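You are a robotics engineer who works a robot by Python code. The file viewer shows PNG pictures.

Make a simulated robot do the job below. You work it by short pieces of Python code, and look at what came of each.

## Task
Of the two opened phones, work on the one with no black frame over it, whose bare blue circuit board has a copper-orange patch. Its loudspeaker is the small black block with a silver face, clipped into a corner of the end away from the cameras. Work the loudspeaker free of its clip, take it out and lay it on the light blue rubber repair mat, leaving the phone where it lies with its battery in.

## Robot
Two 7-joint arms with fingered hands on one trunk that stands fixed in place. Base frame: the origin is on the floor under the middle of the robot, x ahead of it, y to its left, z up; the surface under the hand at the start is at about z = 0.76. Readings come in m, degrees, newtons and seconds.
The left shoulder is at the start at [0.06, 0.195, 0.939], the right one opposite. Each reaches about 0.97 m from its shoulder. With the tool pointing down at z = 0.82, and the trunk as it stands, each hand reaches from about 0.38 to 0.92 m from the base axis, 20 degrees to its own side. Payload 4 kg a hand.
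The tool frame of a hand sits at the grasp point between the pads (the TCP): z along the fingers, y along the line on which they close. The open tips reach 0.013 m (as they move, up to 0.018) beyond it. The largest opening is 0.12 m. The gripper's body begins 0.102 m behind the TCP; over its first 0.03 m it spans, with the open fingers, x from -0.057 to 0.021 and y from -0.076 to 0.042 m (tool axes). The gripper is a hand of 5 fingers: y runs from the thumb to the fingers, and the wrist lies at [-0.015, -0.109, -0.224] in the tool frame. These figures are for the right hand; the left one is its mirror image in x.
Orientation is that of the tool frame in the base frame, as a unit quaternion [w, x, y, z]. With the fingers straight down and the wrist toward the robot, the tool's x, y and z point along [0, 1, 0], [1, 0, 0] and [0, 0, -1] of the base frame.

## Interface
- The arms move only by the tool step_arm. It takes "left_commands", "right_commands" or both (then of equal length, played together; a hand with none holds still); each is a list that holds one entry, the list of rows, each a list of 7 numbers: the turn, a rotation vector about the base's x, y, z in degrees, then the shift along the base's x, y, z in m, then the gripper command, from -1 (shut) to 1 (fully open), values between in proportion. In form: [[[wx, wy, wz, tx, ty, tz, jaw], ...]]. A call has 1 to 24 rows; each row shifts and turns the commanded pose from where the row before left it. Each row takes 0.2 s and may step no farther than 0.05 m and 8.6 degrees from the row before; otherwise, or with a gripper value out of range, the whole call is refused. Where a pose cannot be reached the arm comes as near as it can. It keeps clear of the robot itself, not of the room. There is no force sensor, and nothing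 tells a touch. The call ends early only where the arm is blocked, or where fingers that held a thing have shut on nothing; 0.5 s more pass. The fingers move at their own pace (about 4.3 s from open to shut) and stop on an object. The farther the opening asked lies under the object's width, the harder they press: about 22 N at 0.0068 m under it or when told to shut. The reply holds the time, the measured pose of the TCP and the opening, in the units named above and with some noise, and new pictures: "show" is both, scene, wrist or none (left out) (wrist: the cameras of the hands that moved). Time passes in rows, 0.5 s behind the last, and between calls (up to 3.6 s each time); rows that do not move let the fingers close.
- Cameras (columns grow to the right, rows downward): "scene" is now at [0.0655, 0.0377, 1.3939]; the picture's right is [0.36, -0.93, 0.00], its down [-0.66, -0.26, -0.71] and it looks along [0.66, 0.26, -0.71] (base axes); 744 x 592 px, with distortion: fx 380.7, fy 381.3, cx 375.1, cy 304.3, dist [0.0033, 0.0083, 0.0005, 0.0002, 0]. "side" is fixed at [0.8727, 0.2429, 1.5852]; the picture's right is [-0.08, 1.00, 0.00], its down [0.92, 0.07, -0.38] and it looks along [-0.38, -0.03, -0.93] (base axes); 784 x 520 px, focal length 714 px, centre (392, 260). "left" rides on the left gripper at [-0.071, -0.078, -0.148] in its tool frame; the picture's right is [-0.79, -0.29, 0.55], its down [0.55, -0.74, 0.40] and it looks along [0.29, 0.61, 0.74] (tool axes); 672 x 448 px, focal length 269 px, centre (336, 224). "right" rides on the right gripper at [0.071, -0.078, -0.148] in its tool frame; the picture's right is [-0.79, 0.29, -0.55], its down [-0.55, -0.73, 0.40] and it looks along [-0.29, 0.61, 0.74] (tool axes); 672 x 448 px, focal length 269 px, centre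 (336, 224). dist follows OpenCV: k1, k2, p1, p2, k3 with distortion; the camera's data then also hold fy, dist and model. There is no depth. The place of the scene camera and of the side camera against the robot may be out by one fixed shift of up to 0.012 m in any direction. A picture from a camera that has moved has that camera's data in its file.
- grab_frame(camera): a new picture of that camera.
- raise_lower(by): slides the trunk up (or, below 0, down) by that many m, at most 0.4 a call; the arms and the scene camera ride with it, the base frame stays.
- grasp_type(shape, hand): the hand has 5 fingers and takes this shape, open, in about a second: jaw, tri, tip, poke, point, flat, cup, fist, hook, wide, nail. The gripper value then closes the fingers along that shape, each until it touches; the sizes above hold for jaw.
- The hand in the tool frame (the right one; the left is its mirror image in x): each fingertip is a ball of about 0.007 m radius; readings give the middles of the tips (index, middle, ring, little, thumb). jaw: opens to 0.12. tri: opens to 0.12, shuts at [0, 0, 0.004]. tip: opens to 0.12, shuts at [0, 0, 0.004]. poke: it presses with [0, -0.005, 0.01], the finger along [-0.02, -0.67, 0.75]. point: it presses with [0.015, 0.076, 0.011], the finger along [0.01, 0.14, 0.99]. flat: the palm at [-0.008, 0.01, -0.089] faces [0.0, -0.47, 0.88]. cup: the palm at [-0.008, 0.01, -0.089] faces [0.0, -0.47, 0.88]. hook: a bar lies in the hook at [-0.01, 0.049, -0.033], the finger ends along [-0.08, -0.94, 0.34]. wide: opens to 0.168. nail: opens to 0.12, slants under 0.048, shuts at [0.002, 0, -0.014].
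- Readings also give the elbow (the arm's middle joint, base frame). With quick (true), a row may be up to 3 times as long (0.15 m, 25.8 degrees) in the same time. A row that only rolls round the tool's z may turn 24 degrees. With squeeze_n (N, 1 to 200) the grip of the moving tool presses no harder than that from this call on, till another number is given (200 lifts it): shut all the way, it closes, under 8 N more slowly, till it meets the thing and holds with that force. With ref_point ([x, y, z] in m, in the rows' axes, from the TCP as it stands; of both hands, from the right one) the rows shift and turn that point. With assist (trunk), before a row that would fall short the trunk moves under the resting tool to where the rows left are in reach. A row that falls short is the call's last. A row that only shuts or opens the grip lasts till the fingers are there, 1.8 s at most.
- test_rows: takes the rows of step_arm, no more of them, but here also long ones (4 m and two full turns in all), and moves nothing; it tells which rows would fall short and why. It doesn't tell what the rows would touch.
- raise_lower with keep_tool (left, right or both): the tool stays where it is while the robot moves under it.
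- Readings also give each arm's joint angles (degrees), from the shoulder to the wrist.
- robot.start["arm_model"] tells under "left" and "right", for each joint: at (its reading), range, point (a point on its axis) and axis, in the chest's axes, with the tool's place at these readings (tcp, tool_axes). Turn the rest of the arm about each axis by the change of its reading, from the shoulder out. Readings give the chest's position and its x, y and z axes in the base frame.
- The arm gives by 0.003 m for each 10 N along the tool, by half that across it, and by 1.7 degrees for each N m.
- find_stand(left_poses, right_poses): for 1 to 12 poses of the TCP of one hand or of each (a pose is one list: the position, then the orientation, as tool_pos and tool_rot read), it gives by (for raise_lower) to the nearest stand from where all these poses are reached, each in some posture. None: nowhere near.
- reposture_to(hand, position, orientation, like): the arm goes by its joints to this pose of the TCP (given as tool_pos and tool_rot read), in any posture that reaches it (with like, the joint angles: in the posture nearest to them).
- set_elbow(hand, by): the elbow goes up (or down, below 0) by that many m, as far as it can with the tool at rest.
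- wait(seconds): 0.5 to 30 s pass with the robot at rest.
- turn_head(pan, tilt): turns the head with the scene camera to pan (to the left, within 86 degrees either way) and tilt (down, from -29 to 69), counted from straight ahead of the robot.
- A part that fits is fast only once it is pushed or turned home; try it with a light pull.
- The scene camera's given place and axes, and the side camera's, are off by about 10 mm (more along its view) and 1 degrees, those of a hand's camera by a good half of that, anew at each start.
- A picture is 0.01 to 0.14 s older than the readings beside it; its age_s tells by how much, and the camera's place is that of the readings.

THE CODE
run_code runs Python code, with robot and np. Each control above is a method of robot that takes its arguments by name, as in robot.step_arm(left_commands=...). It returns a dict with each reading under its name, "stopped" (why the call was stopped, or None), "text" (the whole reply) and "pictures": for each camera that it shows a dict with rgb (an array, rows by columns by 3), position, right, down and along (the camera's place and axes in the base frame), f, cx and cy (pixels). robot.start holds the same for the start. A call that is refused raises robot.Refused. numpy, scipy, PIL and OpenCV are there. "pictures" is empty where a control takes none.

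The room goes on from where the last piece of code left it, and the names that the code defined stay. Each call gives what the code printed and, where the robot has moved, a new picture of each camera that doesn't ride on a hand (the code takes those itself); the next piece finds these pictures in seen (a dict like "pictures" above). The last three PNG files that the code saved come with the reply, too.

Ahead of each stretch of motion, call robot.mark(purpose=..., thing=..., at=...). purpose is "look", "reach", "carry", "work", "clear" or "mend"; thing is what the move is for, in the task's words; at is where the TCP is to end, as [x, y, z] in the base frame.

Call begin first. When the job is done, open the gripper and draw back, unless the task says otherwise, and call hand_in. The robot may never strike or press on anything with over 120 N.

Request:
begin()

```text
The code runs in /workdir/runs/start0.
t: 0.0
left_tool_pos: [0.4369, 0.4602, 0.9743]
left_tool_rot: [0.0, 0.707, 0.707, 0.0]
left_opening: 0.1198
left_shape: jaw
left_fingertips: [[-0.0059, 0.0672, 0.0049], [0.011, 0.0661, 0.0048], [0.0284, 0.0679, 0.0001], [0.0427, 0.0684, -0.0181], [-0.0009, -0.0676, 0.002]]
left_joint angles: [8.6, -14.2, -10.3, 112.8, -8.9, 40.0, -21.7]
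left_elbow: [0.0068, 0.3137, 1.2718]
right_tool_pos: [0.6159, -0.0262, 0.9263]
right_tool_rot: [0.0, 0.708, 0.707, -0.001]
right_opening: 0.12
right_shape: jaw
right_fingertips: [[0.0064, 0.0673, 0.005], [-0.0114, 0.0679, 0.0046], [-0.0283, 0.0682, -0.0005], [-0.043, 0.0683, -0.0183], [0.0002, -0.067, 0.0025]]
right_joint angles: [-28.3, 22.2, 1.3, 109.7, -61.4, 38.1, 69.7]
right_elbow: [0.2064, -0.2262, 1.2614]
trunk travel left (down, up): [-0.361, 0.229]
chest position: [0.0005, 0.0014, 0.9376]
chest axes: [[1.0, 0.0, -0.0013], [0.0, 1.0, -0.0009], [0.0013, 0.0009, 1.0]]
head pan, tilt: [21.3, 44.9]
at 0 s; pictures: scene, side
```

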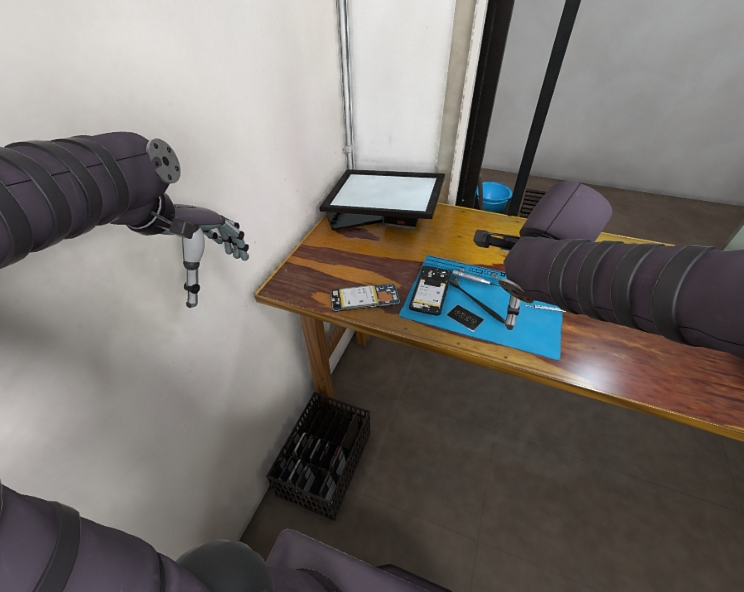

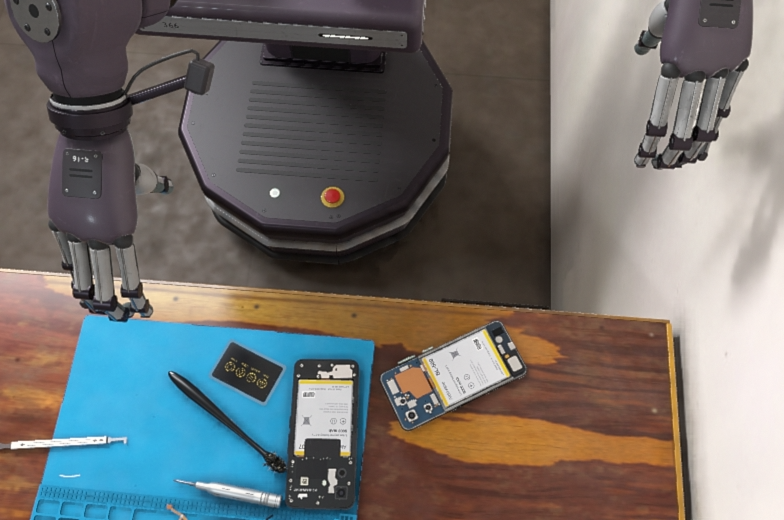

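```python
from PIL import Image
import cv2
print(robot.start.keys())
print(robot.start['arm_model'])
def crop(p,box,s,name):
    im=Image.fromarray(p['rgb'] if isinstance(p,dict) else p).crop(box)
    im=im.resize((im.width*s,im.height*s),Image.BICUBIC); im.save(name)
for k,p in robot.start['pictures'].items():
    print(k,{a:b for a,b in p.items() if a!='rgb'})
r=robot.grab_frame(camera='side'); print(r.keys())
crop(robot.start['pictures']['side'],(370,305,540,445),6,'a.png')
crop(robot.start['pictures']['scene'],(320,265,420,325),10,'b.png')
```

```text
dict_keys(['stopped', 'text', 't', 'left_tool_pos', 'left_tool_rot', 'left_opening', 'left_shape', 'left_fingertips', 'left_joint angles', 'left_elbow', 'right_tool_pos', 'right_tool_rot', 'right_opening', 'right_shape', 'right_fingertips', 'right_joint angles', 'right_elbow', 'trunk travel left (down, up)', 'chest position', 'chest axes', 'head pan, tilt', 'pictures', 'arm_model'])
{'left': {'at': [8.61, -14.16, -10.34, 112.83, -8.92, 40.04, -21.71], 'range': [[-129.0, 129.0], [-84.0, 118.0], [-147.0, 147.0], [2.0, 147.0], [-164.0, 164.0], [-115.0, 115.0], [-172.0, 172.0]], 'point': [[0.059, 0.137, -0.1556], [0.0588, 0.1938, 0.0005], [0.0331, 0.2252, 0.0981], [0.0077, 0.313, 0.3303], [0.1189, 0.3559, 0.3358], [0.3255, 0.4734, 0.2613], [0.3678, 0.4735, 0.2054]], 'axis': [[-0.0012, 0.3421, 0.9397], [-0.1494, 0.9291, -0.3384], [0.243, -0.2973, -0.9234], [-0.319, 0.8744, -0.3655], [-0.9386, -0.238, 0.2498], [-0.2948, 0.9294, -0.2221], [-0.6033, -0.0008, 0.7975]], 'slides': [False, False, False, False, False, False, False], 'tcp': [0.4345, 0.4586, 0.0378], 'tool_axes': [[0.0002, 1.0, 0.0012], [1.0, -0.0002, 0.0018], [0.0018, 0.0012, -1.0]]}, 'right': {'at': [-28.31, 22.19, 1.35, 109.68, -61.38, 38.11, 69.66], 'range': [[-129.0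, 129.0], [-84.0, 118.0], [-147.0, 147.0], [2.0, 147.0], [-164.0, 164.0], [-115.0, 115.0], [-172.0, 172.0]], 'point': [[0.059, -0.1383, -0.1559], [0.0588, -0.1955, 0.0002], [0.0938, -0.2113, 0.0986], [0.2058, -0.2272, 0.321], [0.3009, -0.1598, 0.2952], [0.5047, -0.0431, 0.2121], [0.5469, -0.043, 0.1563]], 'axis': [[0.0012, 0.3437, -0.9391], [-0.4746, 0.8268, 0.302], [0.3313, -0.1501, 0.9315], [-0.4936, 0.8138, 0.3067], [0.6455, 0.5792, -0.4978], [-0.748, 0.3479, -0.5652], [0.603, 0.0007, -0.7977]], 'slides': [False, False, False, False, False, False, False], 'tcp': [0.6136, -0.0279, -0.0114], 'tool_axes': [[-0.0001, 1.0, 0.0008], [1.0, 0.0001, 0.0015], [0.0015, 0.0008, -1.0]]}}
scene {'position': array([0.0655, 0.0377, 1.3939]), 'right': array([ 3.630e-01, -9.318e-01,  4.000e-04]), 'down': array([-0.6581, -0.2566, -0.7078]), 'along': array([ 0.6596,  0.2567, -0.7064]), 'f': 380.7, 'cx': 375.1, 'cy': 304.3, 'fy': 381.3, 'dist': array([0.0033, 0.0083, 0.0005, 0.0002, 0.    ]), 'model': 'radial', 'age_s': 0.116}
right {'position': array([0.5392, 0.0447, 1.0716]), 'right': array([ 0.2909, -0.7837,  0.5488]), 'down': array([-0.7344, -0.5505, -0.3969]), 'along': array([ 0.6132, -0.2875, -0.7357]), 'f': 269.2, 'cx': 336.0, 'cy': 224.0, 'age_s': 0.119}
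left {'position': array([0.3587, 0.3905, 1.1231]), 'right': array([-0.2906, -0.7863, -0.5453]), 'down': array([-0.7357,  0.548 , -0.398 ]), 'along': array([ 0.6118,  0.2856, -0.7378]), 'f': 269.2, 'cx': 336.0, 'cy': 224.0, 'age_s': 0.123}
side {'position': array([0.8727, 0.2429, 1.5852]), 'right': array([-0.0771,  0.997 ,  0.    ]), 'down': array([ 0.9237,  0.0714, -0.3763]), 'along': array([-0.3752, -0.029 , -0.9265]), 'f': 714.3, 'cx': 392.0, 'cy': 260.0, 'age_s': 0.117}
dict_keys(['stopped', 'text', 'taken', 'pictures'])
at 0 s; pictures: a.png, b.png
```

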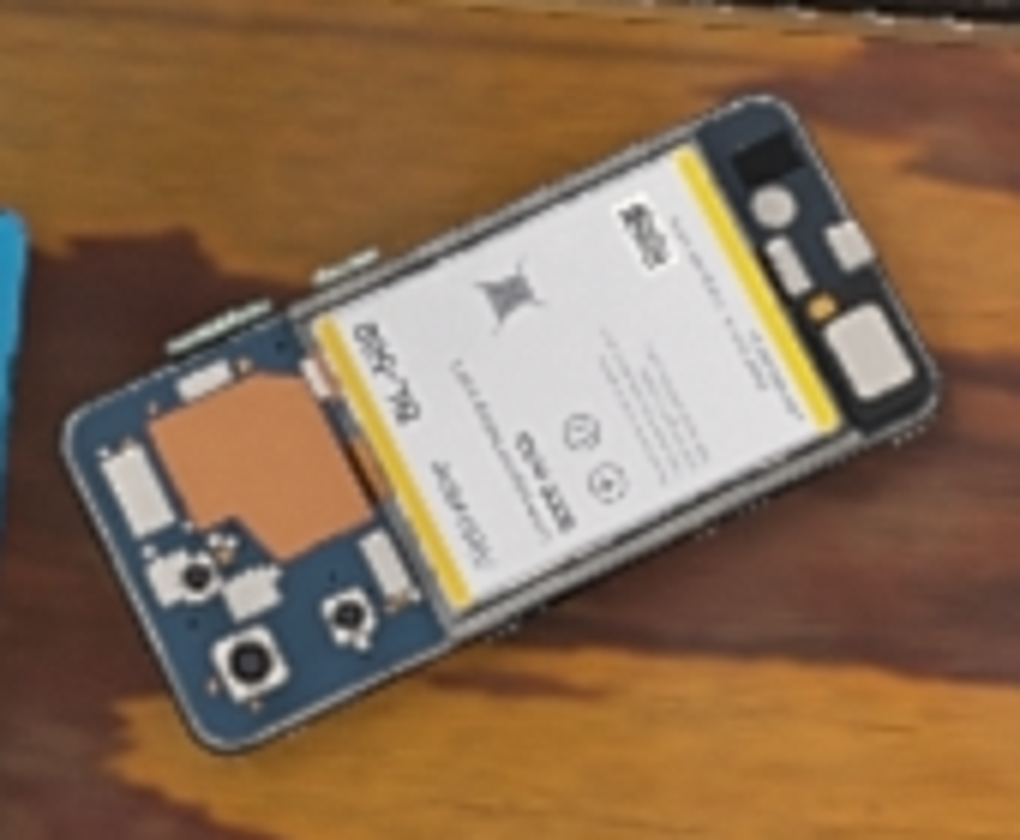

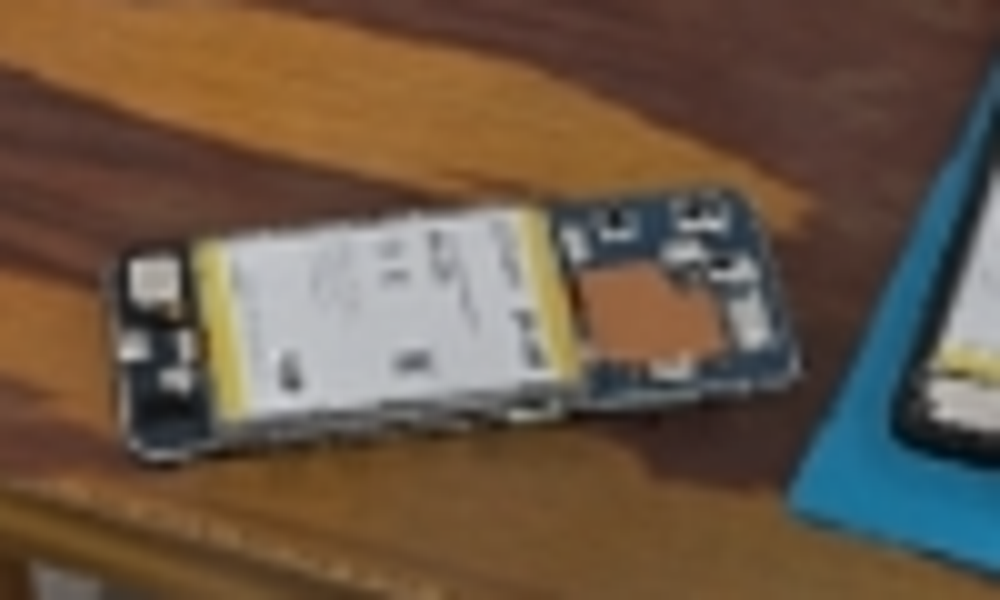

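```python
def ray(p,u,v):
    x=(u-p['cx'])/p['f']; y=(v-p['cy'])/p.get('fy',p['f'])
    if 'dist' in p:
        xy=cv2.undistortPoints(np.array([[[x,y]]],float),np.eye(3),np.array(p['dist'],float))[0,0]; x,y=xy
    d=np.array(p['along'])+x*np.array(p['right'])+y*np.array(p['down'])
    return np.array(p['position']),d/np.linalg.norm(d)
def onz(p,u,v,z):
    o,d=ray(p,u,v); return o+d*(z-o[2])/d[2]
def tri(*rays):
    A=np.zeros((3,3));b=np.zeros(3)
    for o,d in rays:
        M=np.eye(3)-np.outer(d,d);A+=M;b+=M@o
    x=np.linalg.solve(A,b)
    return x,[np.linalg.norm(np.cross(x-o,d)) for o,d in rays]
def proj(p,X):
    d=np.array(X)-p['position'];z=d@p['along']
    return np.array([p['cx']+p['f']*(d@p['right'])/z,p['cy']+p.get('fy',p['f'])*(d@p['down'])/z])
np.set_printoptions(precision=4,suppress=True)
S=robot.start['pictures']
pts={'spk':((870,352),(155,280)),'cam':((250,663),(703,213)),'vib':((775,205),(176,379)),'usb':((850,245),(133,345)),'matcorner':((25,213),(790,505))}
for k,(a,b) in pts.items():
    a=(370+a[0]/6-.5,305+a[1]/6-.5);b=(320+b[0]/10-.5,265+b[1]/10-.5)
    print(k,tri(ray(S['side'],*a),ray(S['scene'],*b)),onz(S['side'],*a,.768),onz(S['scene'],*b,.768))
crop(S['left'],(0,0,672,448),2,'a.png');crop(S['right'],(0,0,672,448),2,'b.png')
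# average of many frames
fr=[robot.grab_frame(camera='side')['pictures']['side']['rgb'].astype(float) for i in range(8)]
crop(np.mean(fr,0).astype(np.uint8),(480,315,540,390),14,'c.png')
```

```text
spk (array([0.6583, 0.3717, 0.7617]), [np.float64(0.0009917388038585867), np.float64(0.0009917388038587422)]) [0.6602 0.3698 0.768 ] [0.6523 0.3694 0.768 ]
cam (array([0.7281, 0.2551, 0.7631]), [np.float64(0.0014764268545141212), np.float64(0.0014764268545141232)]) [0.7294 0.2536 0.768 ] [0.7226 0.2549 0.768 ]
vib (array([0.6297, 0.3526, 0.7611]), [np.float64(0.0010048656243773618), np.float64(0.0010048656243773933)]) [0.6321 0.3508 0.768 ] [0.6235 0.3502 0.768 ]
usb (array([0.6367, 0.3675, 0.7608]), [np.float64(0.0008304073095918945), np.float64(0.0008304073095919084)]) [0.6391 0.3656 0.768 ] [0.6301 0.3646 0.768 ]
matcorner (array([0.6432, 0.2042, 0.7618]), [np.float64(0.0008866838371242472), np.float64(0.0008866838371242309)]) [0.6451 0.2036 0.768 ] [0.6373 0.2034 0.768 ]
at 0 s; pictures: a.png, b.png, c.png
```

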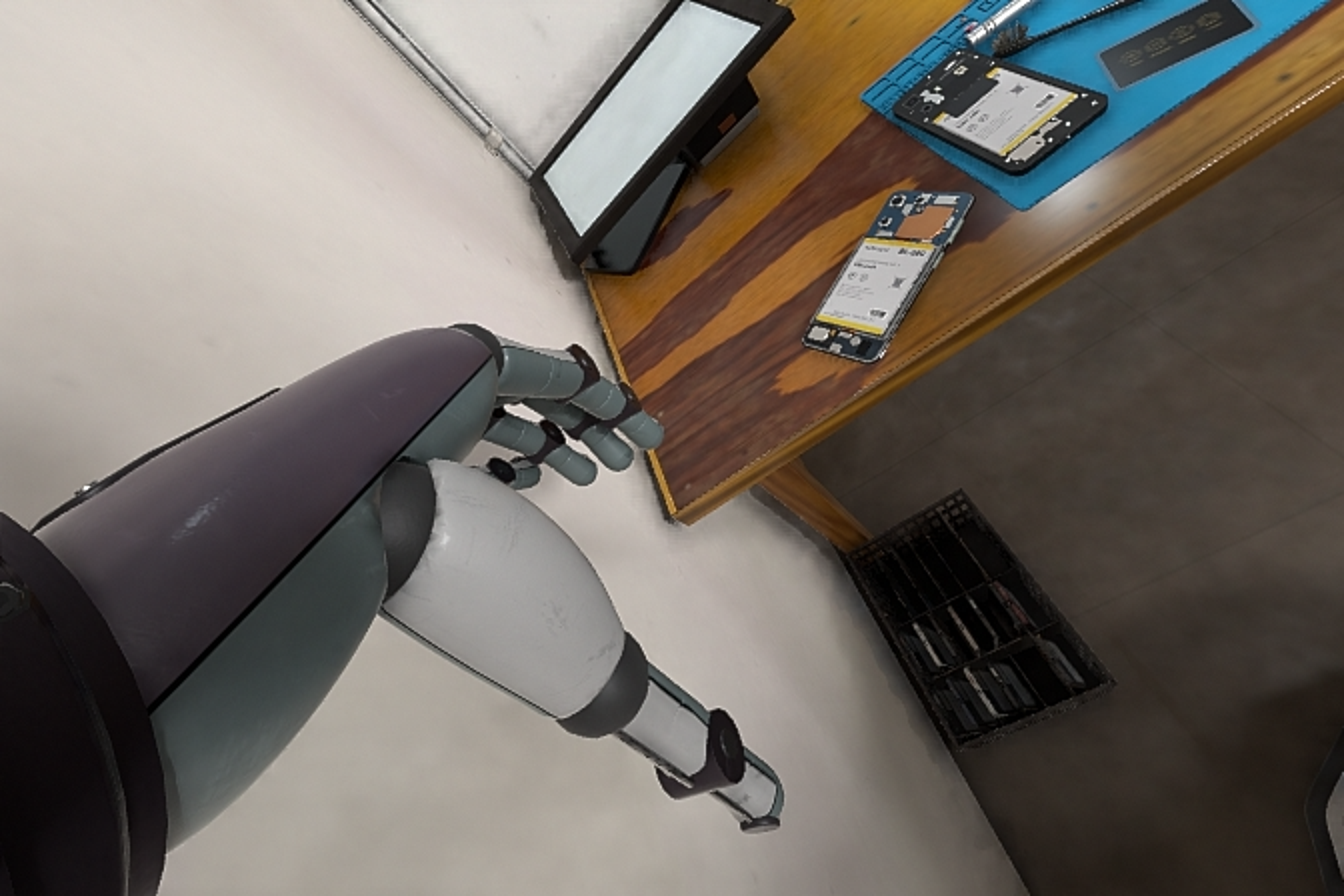

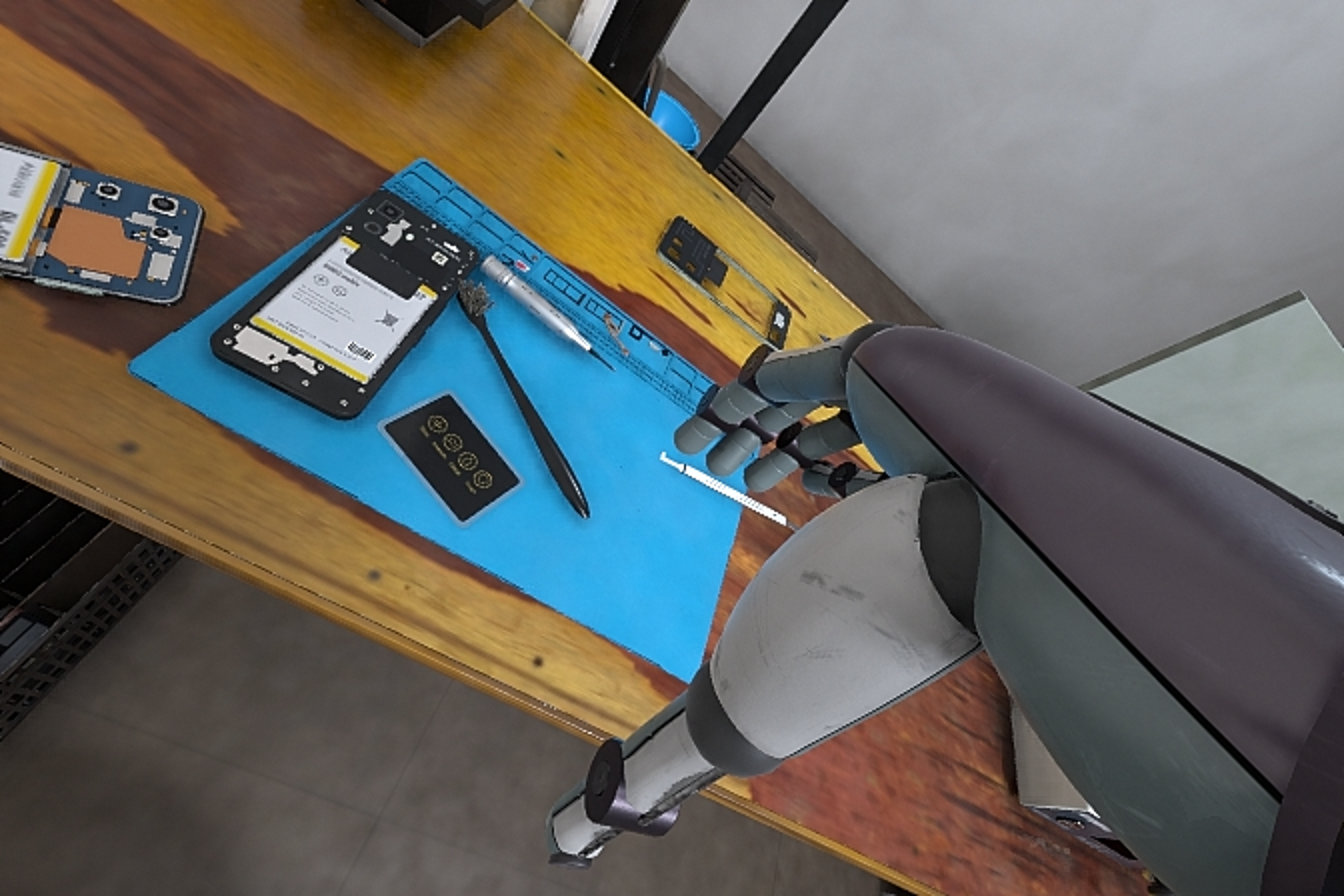

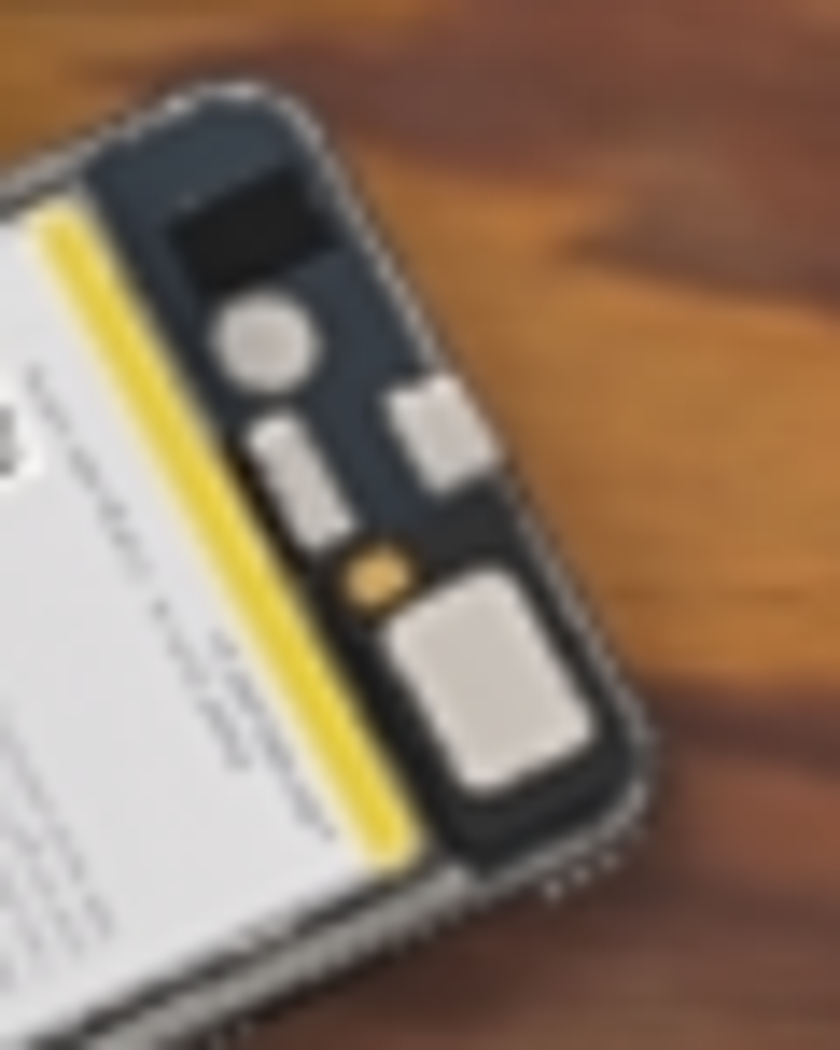

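```python
def avg(cam,n=6):
    ps=[robot.grab_frame(camera=cam)['pictures'][cam] for i in range(n)]
    p=dict(ps[-1]); p['rgb']=np.mean([q['rgb'].astype(float) for q in ps],0).round().astype(np.uint8)
    for k in ['position','right','down','along']: p[k]=np.mean([q[k] for q in ps],0)
    return p
L0=avg('left');R0=avg('right');SC0=avg('scene');SD0=avg('side')
crop(L0,(390,85,500,195),9,'a.png');crop(R0,(0,60,130,200),7,'b.png');crop(SC0,(325,280,365,315),24,'c.png')
print(L0['position'],R0['position'])
```

```text
[0.3587 0.3905 1.1231] [0.5392 0.0447 1.0716]
at 0 s; pictures: a.png, b.png, c.png
```

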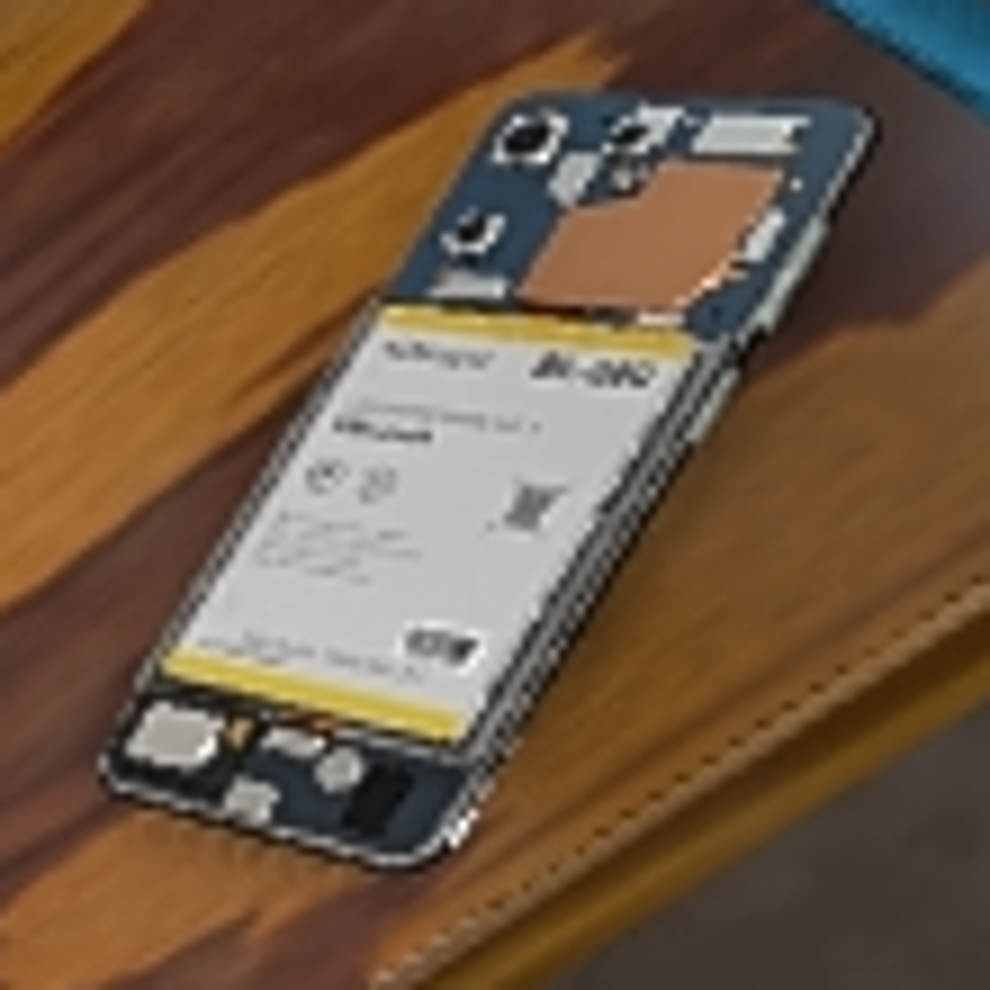

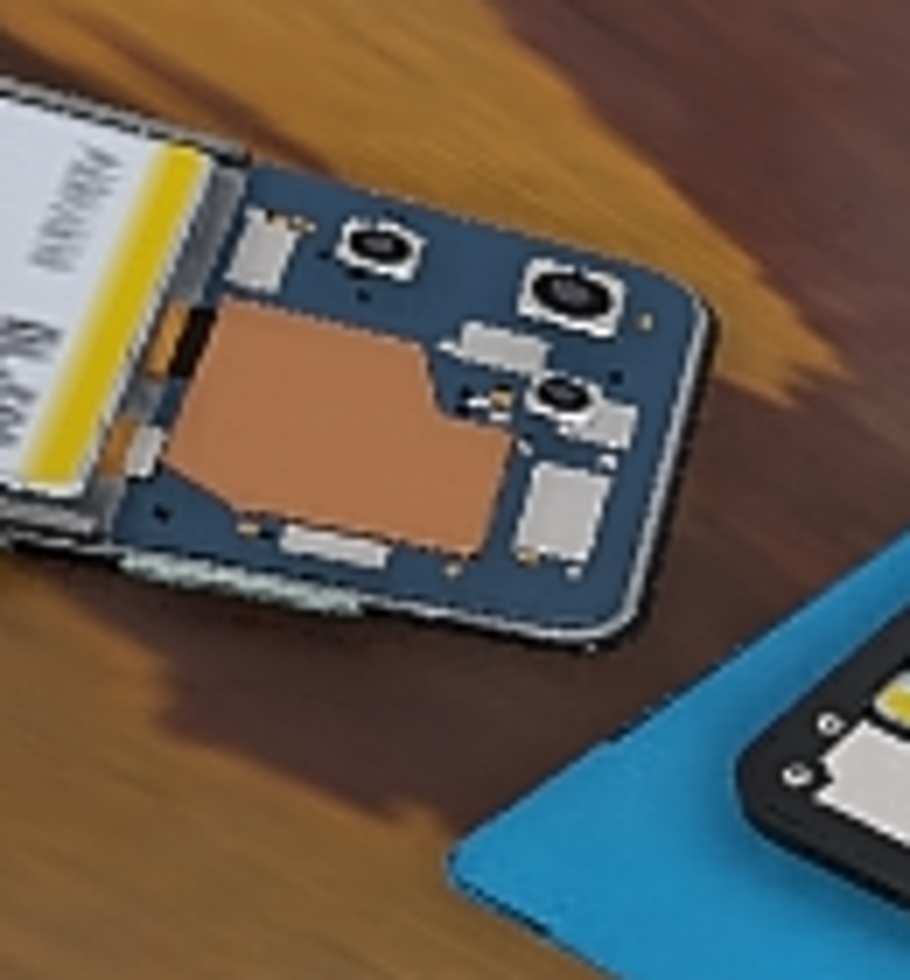

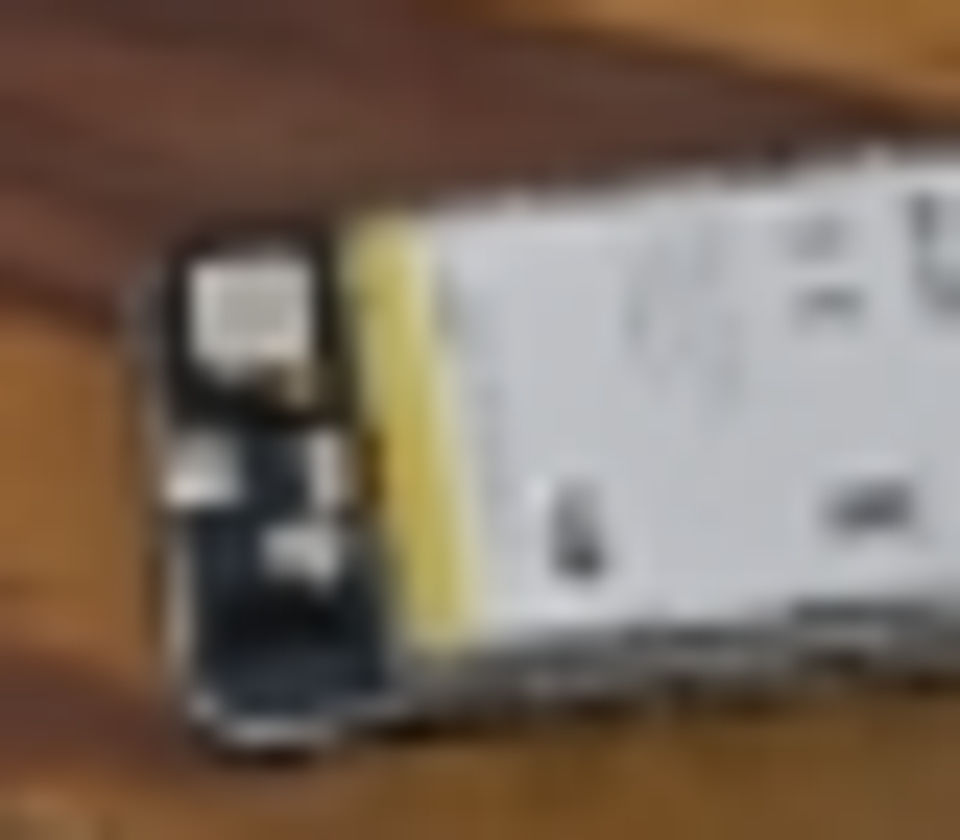

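```python
from scipy.spatial.transform import Rotation as Ro
from scipy.optimize import least_squares
def px(box,s,p): return (box[0]+p[0]/s-.5,box[1]+p[1]/s-.5)
sd=lambda *p:px((370,305),6,p); sc=lambda *p:px((320,265),10,p); l0=lambda *p:px((390,85),9,p); r0=lambda *p:px((0,60),7,p); h2=lambda *p:px((0,0),2,p)
obs={'spk':{'side':sd(870,352),'scene':sc(155,280),'left':l0(175,735)},
'cam':{'side':sd(250,663),'scene':sc(703,213),'left':l0(527,137),'right':r0(572,293)},
'cam2':{'side':sd(349,615),'scene':sc(617,220),'left':l0(471,230),'right':r0(380,244)},
'cam3':{'side':sd(198,578),'left':l0(632,133),'right':r0(564,395)},
'vib':{'side':sd(775,205),'scene':sc(176,379),'left':l0(338,769)},
'usb':{'side':sd(850,245),'scene':sc(133,345),'left':l0(250,798)},
'qr':{'side':sd(510,296),'left':l0(532,505)},
'matc':{'side':sd(25,213),'scene':sc(790,505),'left':h2(1027,209),'right':r0(447,865)}}
C={'side':SD0,'scene':SC0,'left':L0,'right':R0}
for k,o in obs.items():
    x,e=tri(*[ray(C[c],*p) for c,p in o.items()]); print(k,x,np.array(e))
    if 'left' in o and 'right' in o: print('   hands',tri(*[ray(C[c],*o[c]) for c in ['left','right']]))
print('table corner',onz(SD0,670,321,.76),onz(SD0,685,515,.76),'wall base',onz(SD0,551,100,0),onz(SD0,551,290,0))
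print('phone edge',onz(SD0,*sd(450,635),.765),onz(SD0,*sd(860,440),.765))
print('yellow',onz(SD0,*sd(680,152),.765),onz(SD0,*sd(828,425),.765))
for q in [(86,317),(374,340),(150,400),(140,360),(190,440),(215,335)]: print(q,onz(SD0,*q,.76))
```

```text
spk [0.6599 0.3707 0.767 ] [0.0008 0.0049 0.0049]
cam [0.732  0.2539 0.7637] [0.0033 0.0047 0.0066 0.0062]
   hands (array([0.7396, 0.2529, 0.7591]), [np.float64(0.0043734169539913804), np.float64(0.0043734169539914715)])
cam2 [0.7215 0.2722 0.7635] [0.0034 0.0047 0.0063 0.0065]
   hands (array([0.7289, 0.2713, 0.7587]), [np.float64(0.004360758946875554), np.float64(0.0043607589468756406)])
cam3 [0.7174 0.2411 0.7649] [0.0041 0.0057 0.0059]
   hands (array([0.7237, 0.2409, 0.759 ]), [np.float64(0.0043982685623336765), np.float64(0.004398268562333618)])
vib [0.6319 0.3521 0.7663] [0.0011 0.0052 0.0054]
usb [0.6386 0.3667 0.7658] [0.0008 0.0049 0.005 ]
qr [0.6563 0.3006 0.7734] [0.0015 0.0015]
matc [0.6473 0.2021 0.7604] [0.0044 0.0043 0.0058 0.0076]
   hands (array([0.6541, 0.1991, 0.7545]), [np.float64(0.004192798483016374), np.float64(0.004192798483016269)])
table corner [0.5918 0.5572 0.76  ] [0.8127 0.5583 0.76  ] wall base [-0.2552  0.5759  0.    ] [0.2779 0.5725 0.    ]
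phone edge [0.7206 0.2913 0.765 ] [0.677  0.3685 0.765 ]
yellow [0.6218 0.3321 0.765 ] [0.6745 0.3623 0.765 ]
(86, 317) [ 0.6411 -0.1457  0.76  ]
(374, 340) [0.6429 0.2036 0.76  ]
(150, 400) [ 0.7341 -0.0481  0.76  ]
(140, 360) [ 0.6884 -0.0695  0.76  ]
(190, 440) [0.7752 0.0062 0.76  ]
(215, 335) [0.6514 0.0135 0.76  ]
at 0 s; pictures: none, as the robot has not moved
```

```python
st=dict(robot.start)
def upd(r):
    for k,v in r.items():
        if k!='pictures': st[k]=v
    if r.get('stopped'): print('STOPPED',r['stopped'])
    return r
def Rq(q): return Ro.from_quat([q[1],q[2],q[3],q[0]])
Rdown=Ro.from_matrix(np.array([[0,1,0],[1,0,0],[0,0,-1.]]).T)
def Ryaw(a): return Ro.from_euler('z',a,degrees=True)*Rdown
cmd={h:[np.array(st[h+'_tool_pos']),Rdown,1.0] for h in ['left','right']}
def rows(h,pos=None,R=None,jaw=None,n=None,frm=None,ease=True):
    p0,R0_,j0=frm or cmd[h]
    pos=p0 if pos is None else np.array(pos,float); R=R0_ if R is None else R; jaw=j0 if jaw is None else jaw
    rv=(R*R0_.inv()).as_rotvec(degrees=True); d=pos-p0
    if n is None: n=max(2,int(np.ceil(max(np.linalg.norm(d)/.028,np.linalg.norm(rv)/5))))
    t=np.linspace(0,1,n+1); s=np.diff(3*t**2-2*t**3) if ease else np.diff(t)
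    return [[*map(float,rv*a),*map(float,d*a),float(jaw)] for a in s],[pos,R,jaw]
def go(h,pos=None,R=None,jaw=None,n=None,ease=True,**kw):
    rs,c=rows(h,pos,R,jaw,n,ease=ease)
    r=upd(robot.step_arm(**{h+'_commands':[rs]},**kw)); cmd[h]=c
    show(h); return r
def show(h): print(st['t'],h,st[h+'_tool_pos'],st[h+'_tool_rot'],st[h+'_opening'],st[h+'_fingertips'],st[h+'_elbow'],st[h+'_joint angles'])
def J(w): return w/.06-1
for yaw in [-60,30]:
    print(robot.test_rows(left_commands=[rows('left',[.66,.371,.78],Ryaw(yaw))[0]])['text'])
robot.mark(purpose='reach',thing='loudspeaker',at=[.60,.40,.83])
upd(robot.grasp_type(shape='nail',hand='left'));show('left')
go('left',[.60,.40,.83],Ryaw(-10),J(.04))
L1=avg('left');crop(L1,(0,0,672,448),2,'a.png')
u,v=proj(L1,[.66,.36,.767]).astype(int);print(u,v);crop(L1,(u-50,v-45,u+50,v+45),11,'b.png')
```

```text
every row is in reach
left fingertips at the last pose, as now bent (base frame): [[0.687, 0.309, 0.776], [0.702, 0.318, 0.776], [0.717, 0.325, 0.781], [0.731, 0.332, 0.799], [0.626, 0.428, 0.779]]
every row is in reach
left fingertips at the last pose, as now bent (base frame): [[0.72, 0.399, 0.776], [0.712, 0.413, 0.776], [0.704, 0.429, 0.781], [0.697, 0.442, 0.799], [0.601, 0.337, 0.779]]
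0.9 left [0.4369, 0.4607, 0.9743] [0.0, 0.707, 0.707, -0.001] 0.1198 [[-0.0008, 0.0675, 0.0049], [0.0076, -0.007, -0.0536], [0.0242, -0.0101, -0.0606], [0.0388, -0.0117, -0.0671], [0.0001, -0.0668, 0.0013]] [0.0079, 0.3153, 1.27] [8.6, -14.1, -10.4, 112.7, -8.9, 40.1, -21.8]
3.9 left [0.5995, 0.3974, 0.83] [-0.001, 0.765, 0.644, -0.002] 0.0392 [[0.0003, 0.0273, -0.0133], [0.0079, -0.0069, -0.0555], [0.0234, -0.01, -0.0657], [0.0367, -0.0113, -0.0737], [0.0002, -0.0269, -0.0144]] [0.197, 0.3308, 1.2363] [8.5, 17.2, -7.4, 101.2, 2.7, 23.7, -33.6]
376 226
at 4 s; pictures: scene, side, a.png, b.png
```

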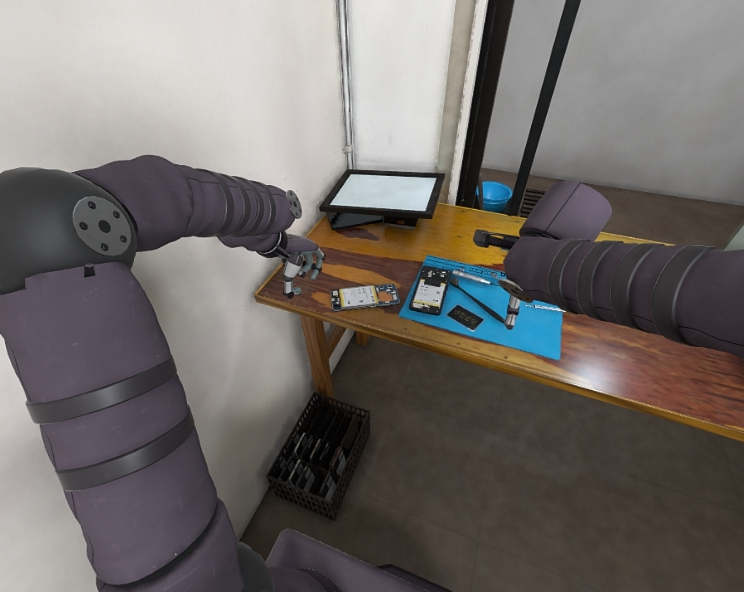

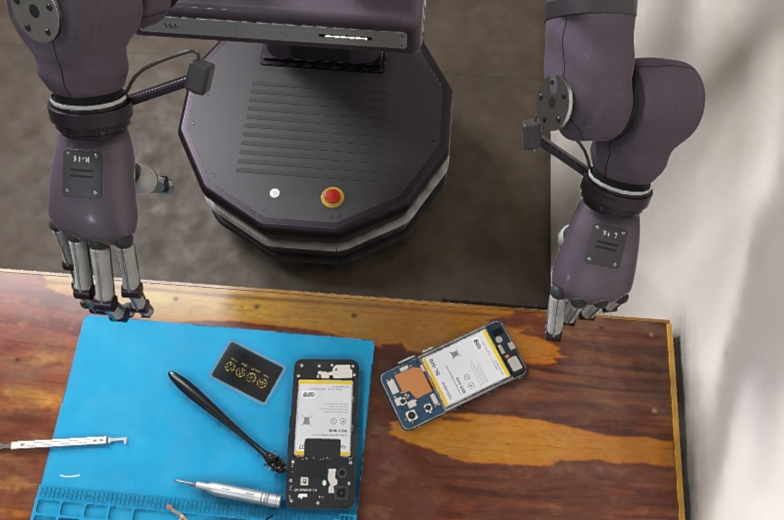

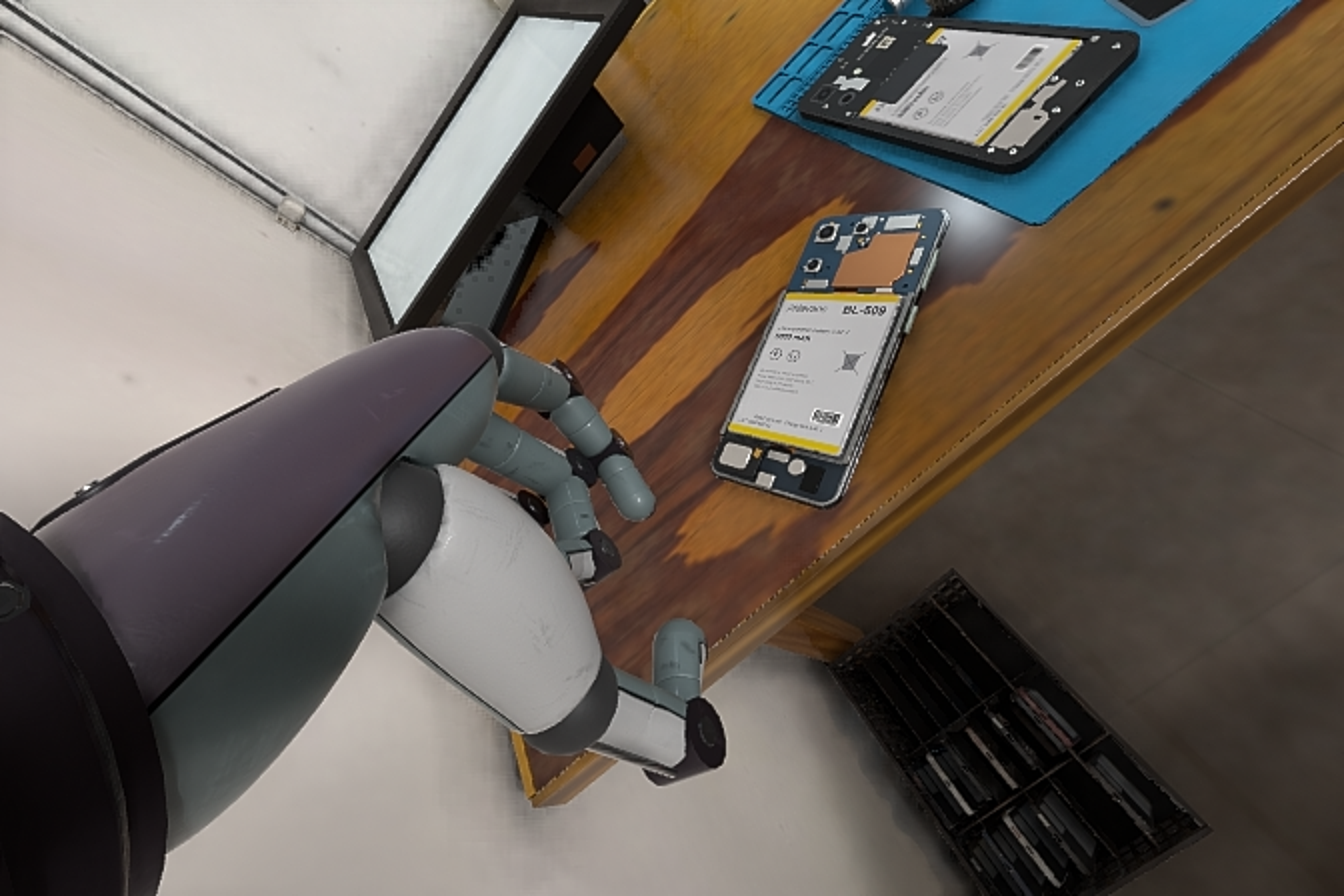

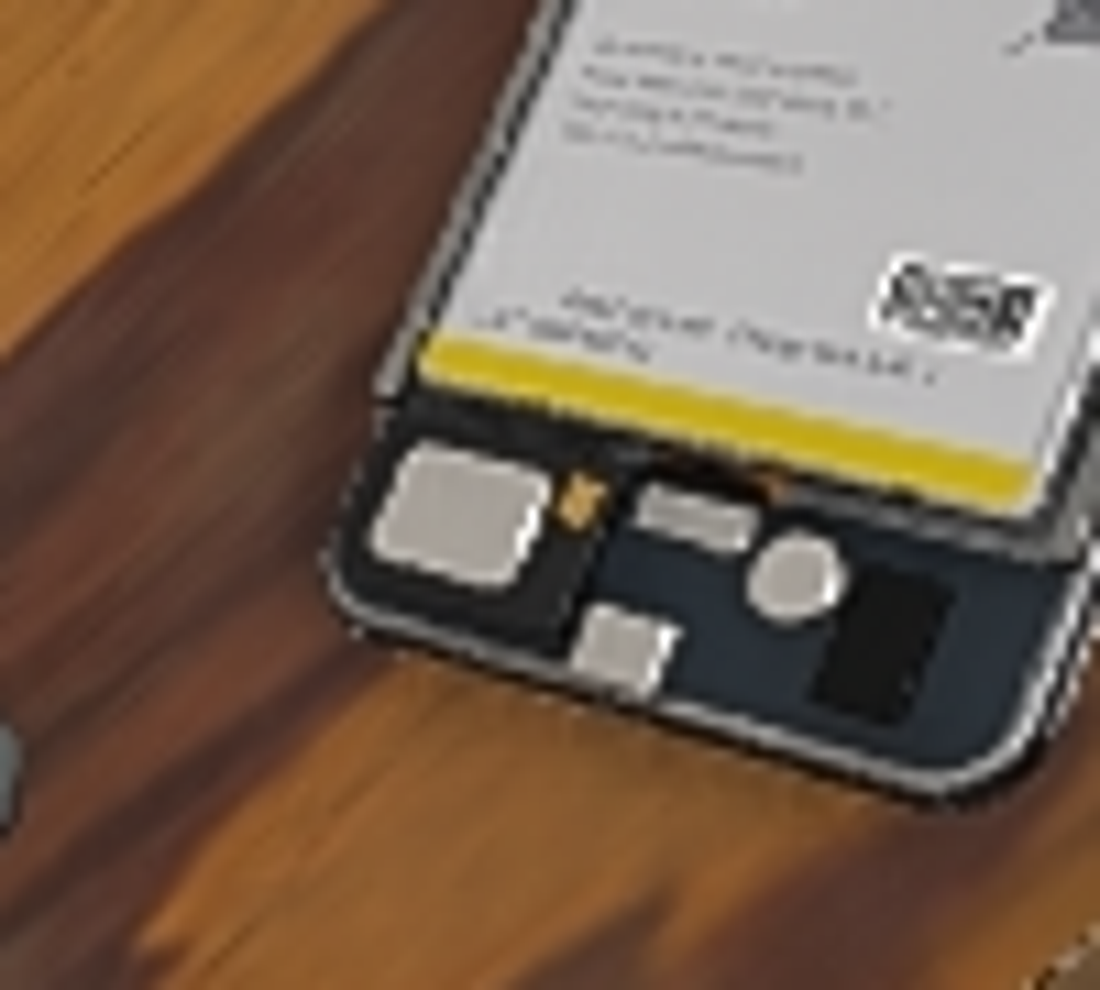

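```python
def gam(p,g=.45): return ((p['rgb']/255.)**g*255).astype(np.uint8)
def dark(p,hi=90): return (np.clip(p['rgb']/hi,0,1)**.8*255).astype(np.uint8)
L1=avg('left',12);SD1=avg('side',12)
crop(dark(L1),(350,208,400,250),22,'a.png')
crop(dark(SD1),(495,338,535,385),22,'b.png')
crop(L1,(280,200,380,400),5,'c.png')
```

```text
at 4 s; pictures: a.png, b.png, c.png
```

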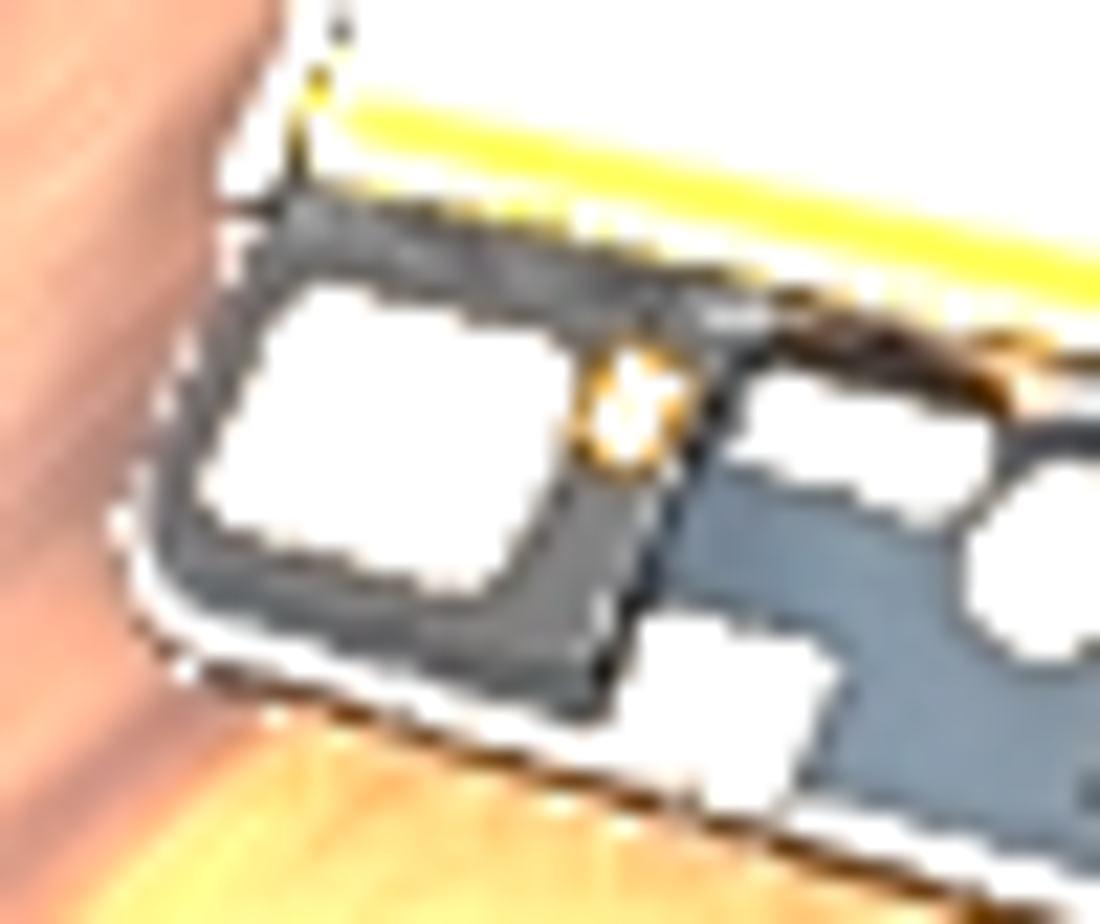

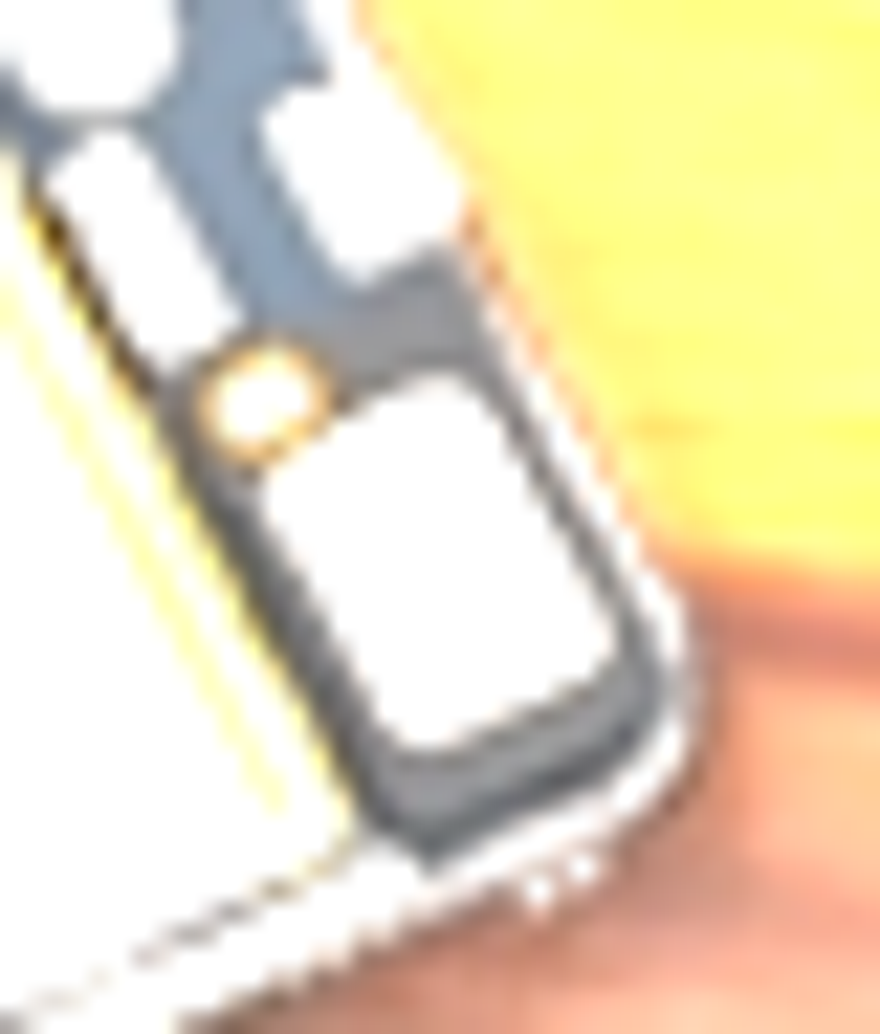

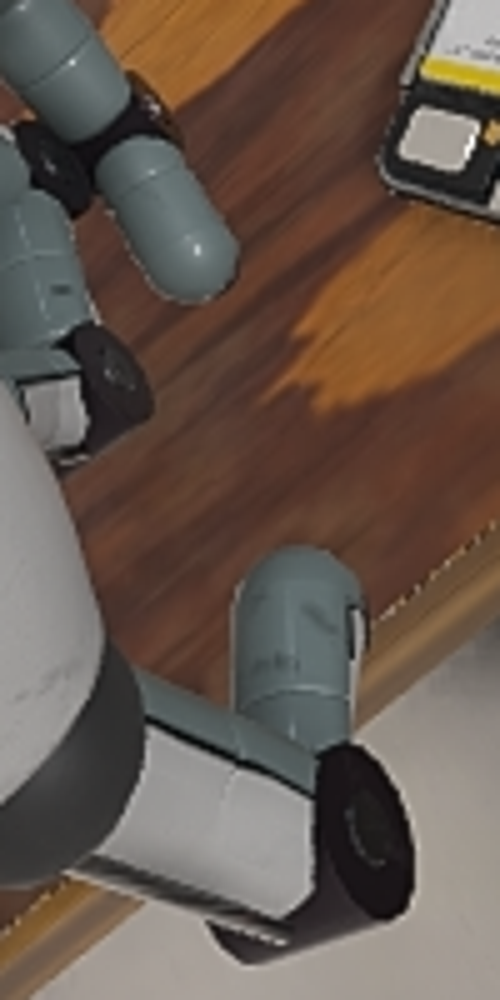

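```python
def projN(p,X):
    d=np.atleast_2d(X)-p['position'];z=d@p['along'];x=d@p['right']/z;y=d@p['down']/z
    if 'dist' in p:
        k1,k2,p1,p2,_=p['dist'];r2=x*x+y*y;k=1+k1*r2+k2*r2*r2
        x,y=x*k+2*p1*x*y+p2*(r2+2*x*x),y*k+p1*(r2+2*y*y)+2*p2*x*y
    return np.stack([p['cx']+p['f']*x,p['cy']+p.get('fy',p['f'])*y],-1)
def rect(p,c,z,half,res,ang=0,img=None):
    a=np.radians(ang);ea=np.array([np.cos(a),np.sin(a),0]);eb=np.array([-np.sin(a),np.cos(a),0])
    g=np.arange(-half,half+res/2,res);A,B=np.meshgrid(g,-g)
    X=np.array([c[0],c[1],z])+A[...,None]*ea+B[...,None]*eb
    uv=projN(p,X.reshape(-1,3)).reshape(*A.shape,2).astype(np.float32)
    return cv2.remap(p['rgb'] if img is None else img,uv[...,0],uv[...,1],cv2.INTER_CUBIC),X
C={'side':SD1,'scene':SC0,'L0':L0,'L1':L1,'R0':R0}
ims=[rect(p,(.70,.28),.765,.15,.0006)[0] for p in C.values()]
Image.fromarray(np.vstack([np.hstack(ims[:3]),np.hstack(ims[3:]+[ims[0]*0])])).save('a.png')
T=Rq(st['left_tool_rot']);P=np.array(st['left_tool_pos'])
print(projN(L1,P+T.apply(np.array(st['left_fingertips'])[[0,4]])))
print(T.inv().apply(L1['position']-P))
crop(L1,(300,225,365,345),8,'b.png')
```

```text
[[316.9226 247.1304]
 [340.4651 323.1774]]
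[-0.0707 -0.0772 -0.1478]
at 4 s; pictures: a.png, b.png
```

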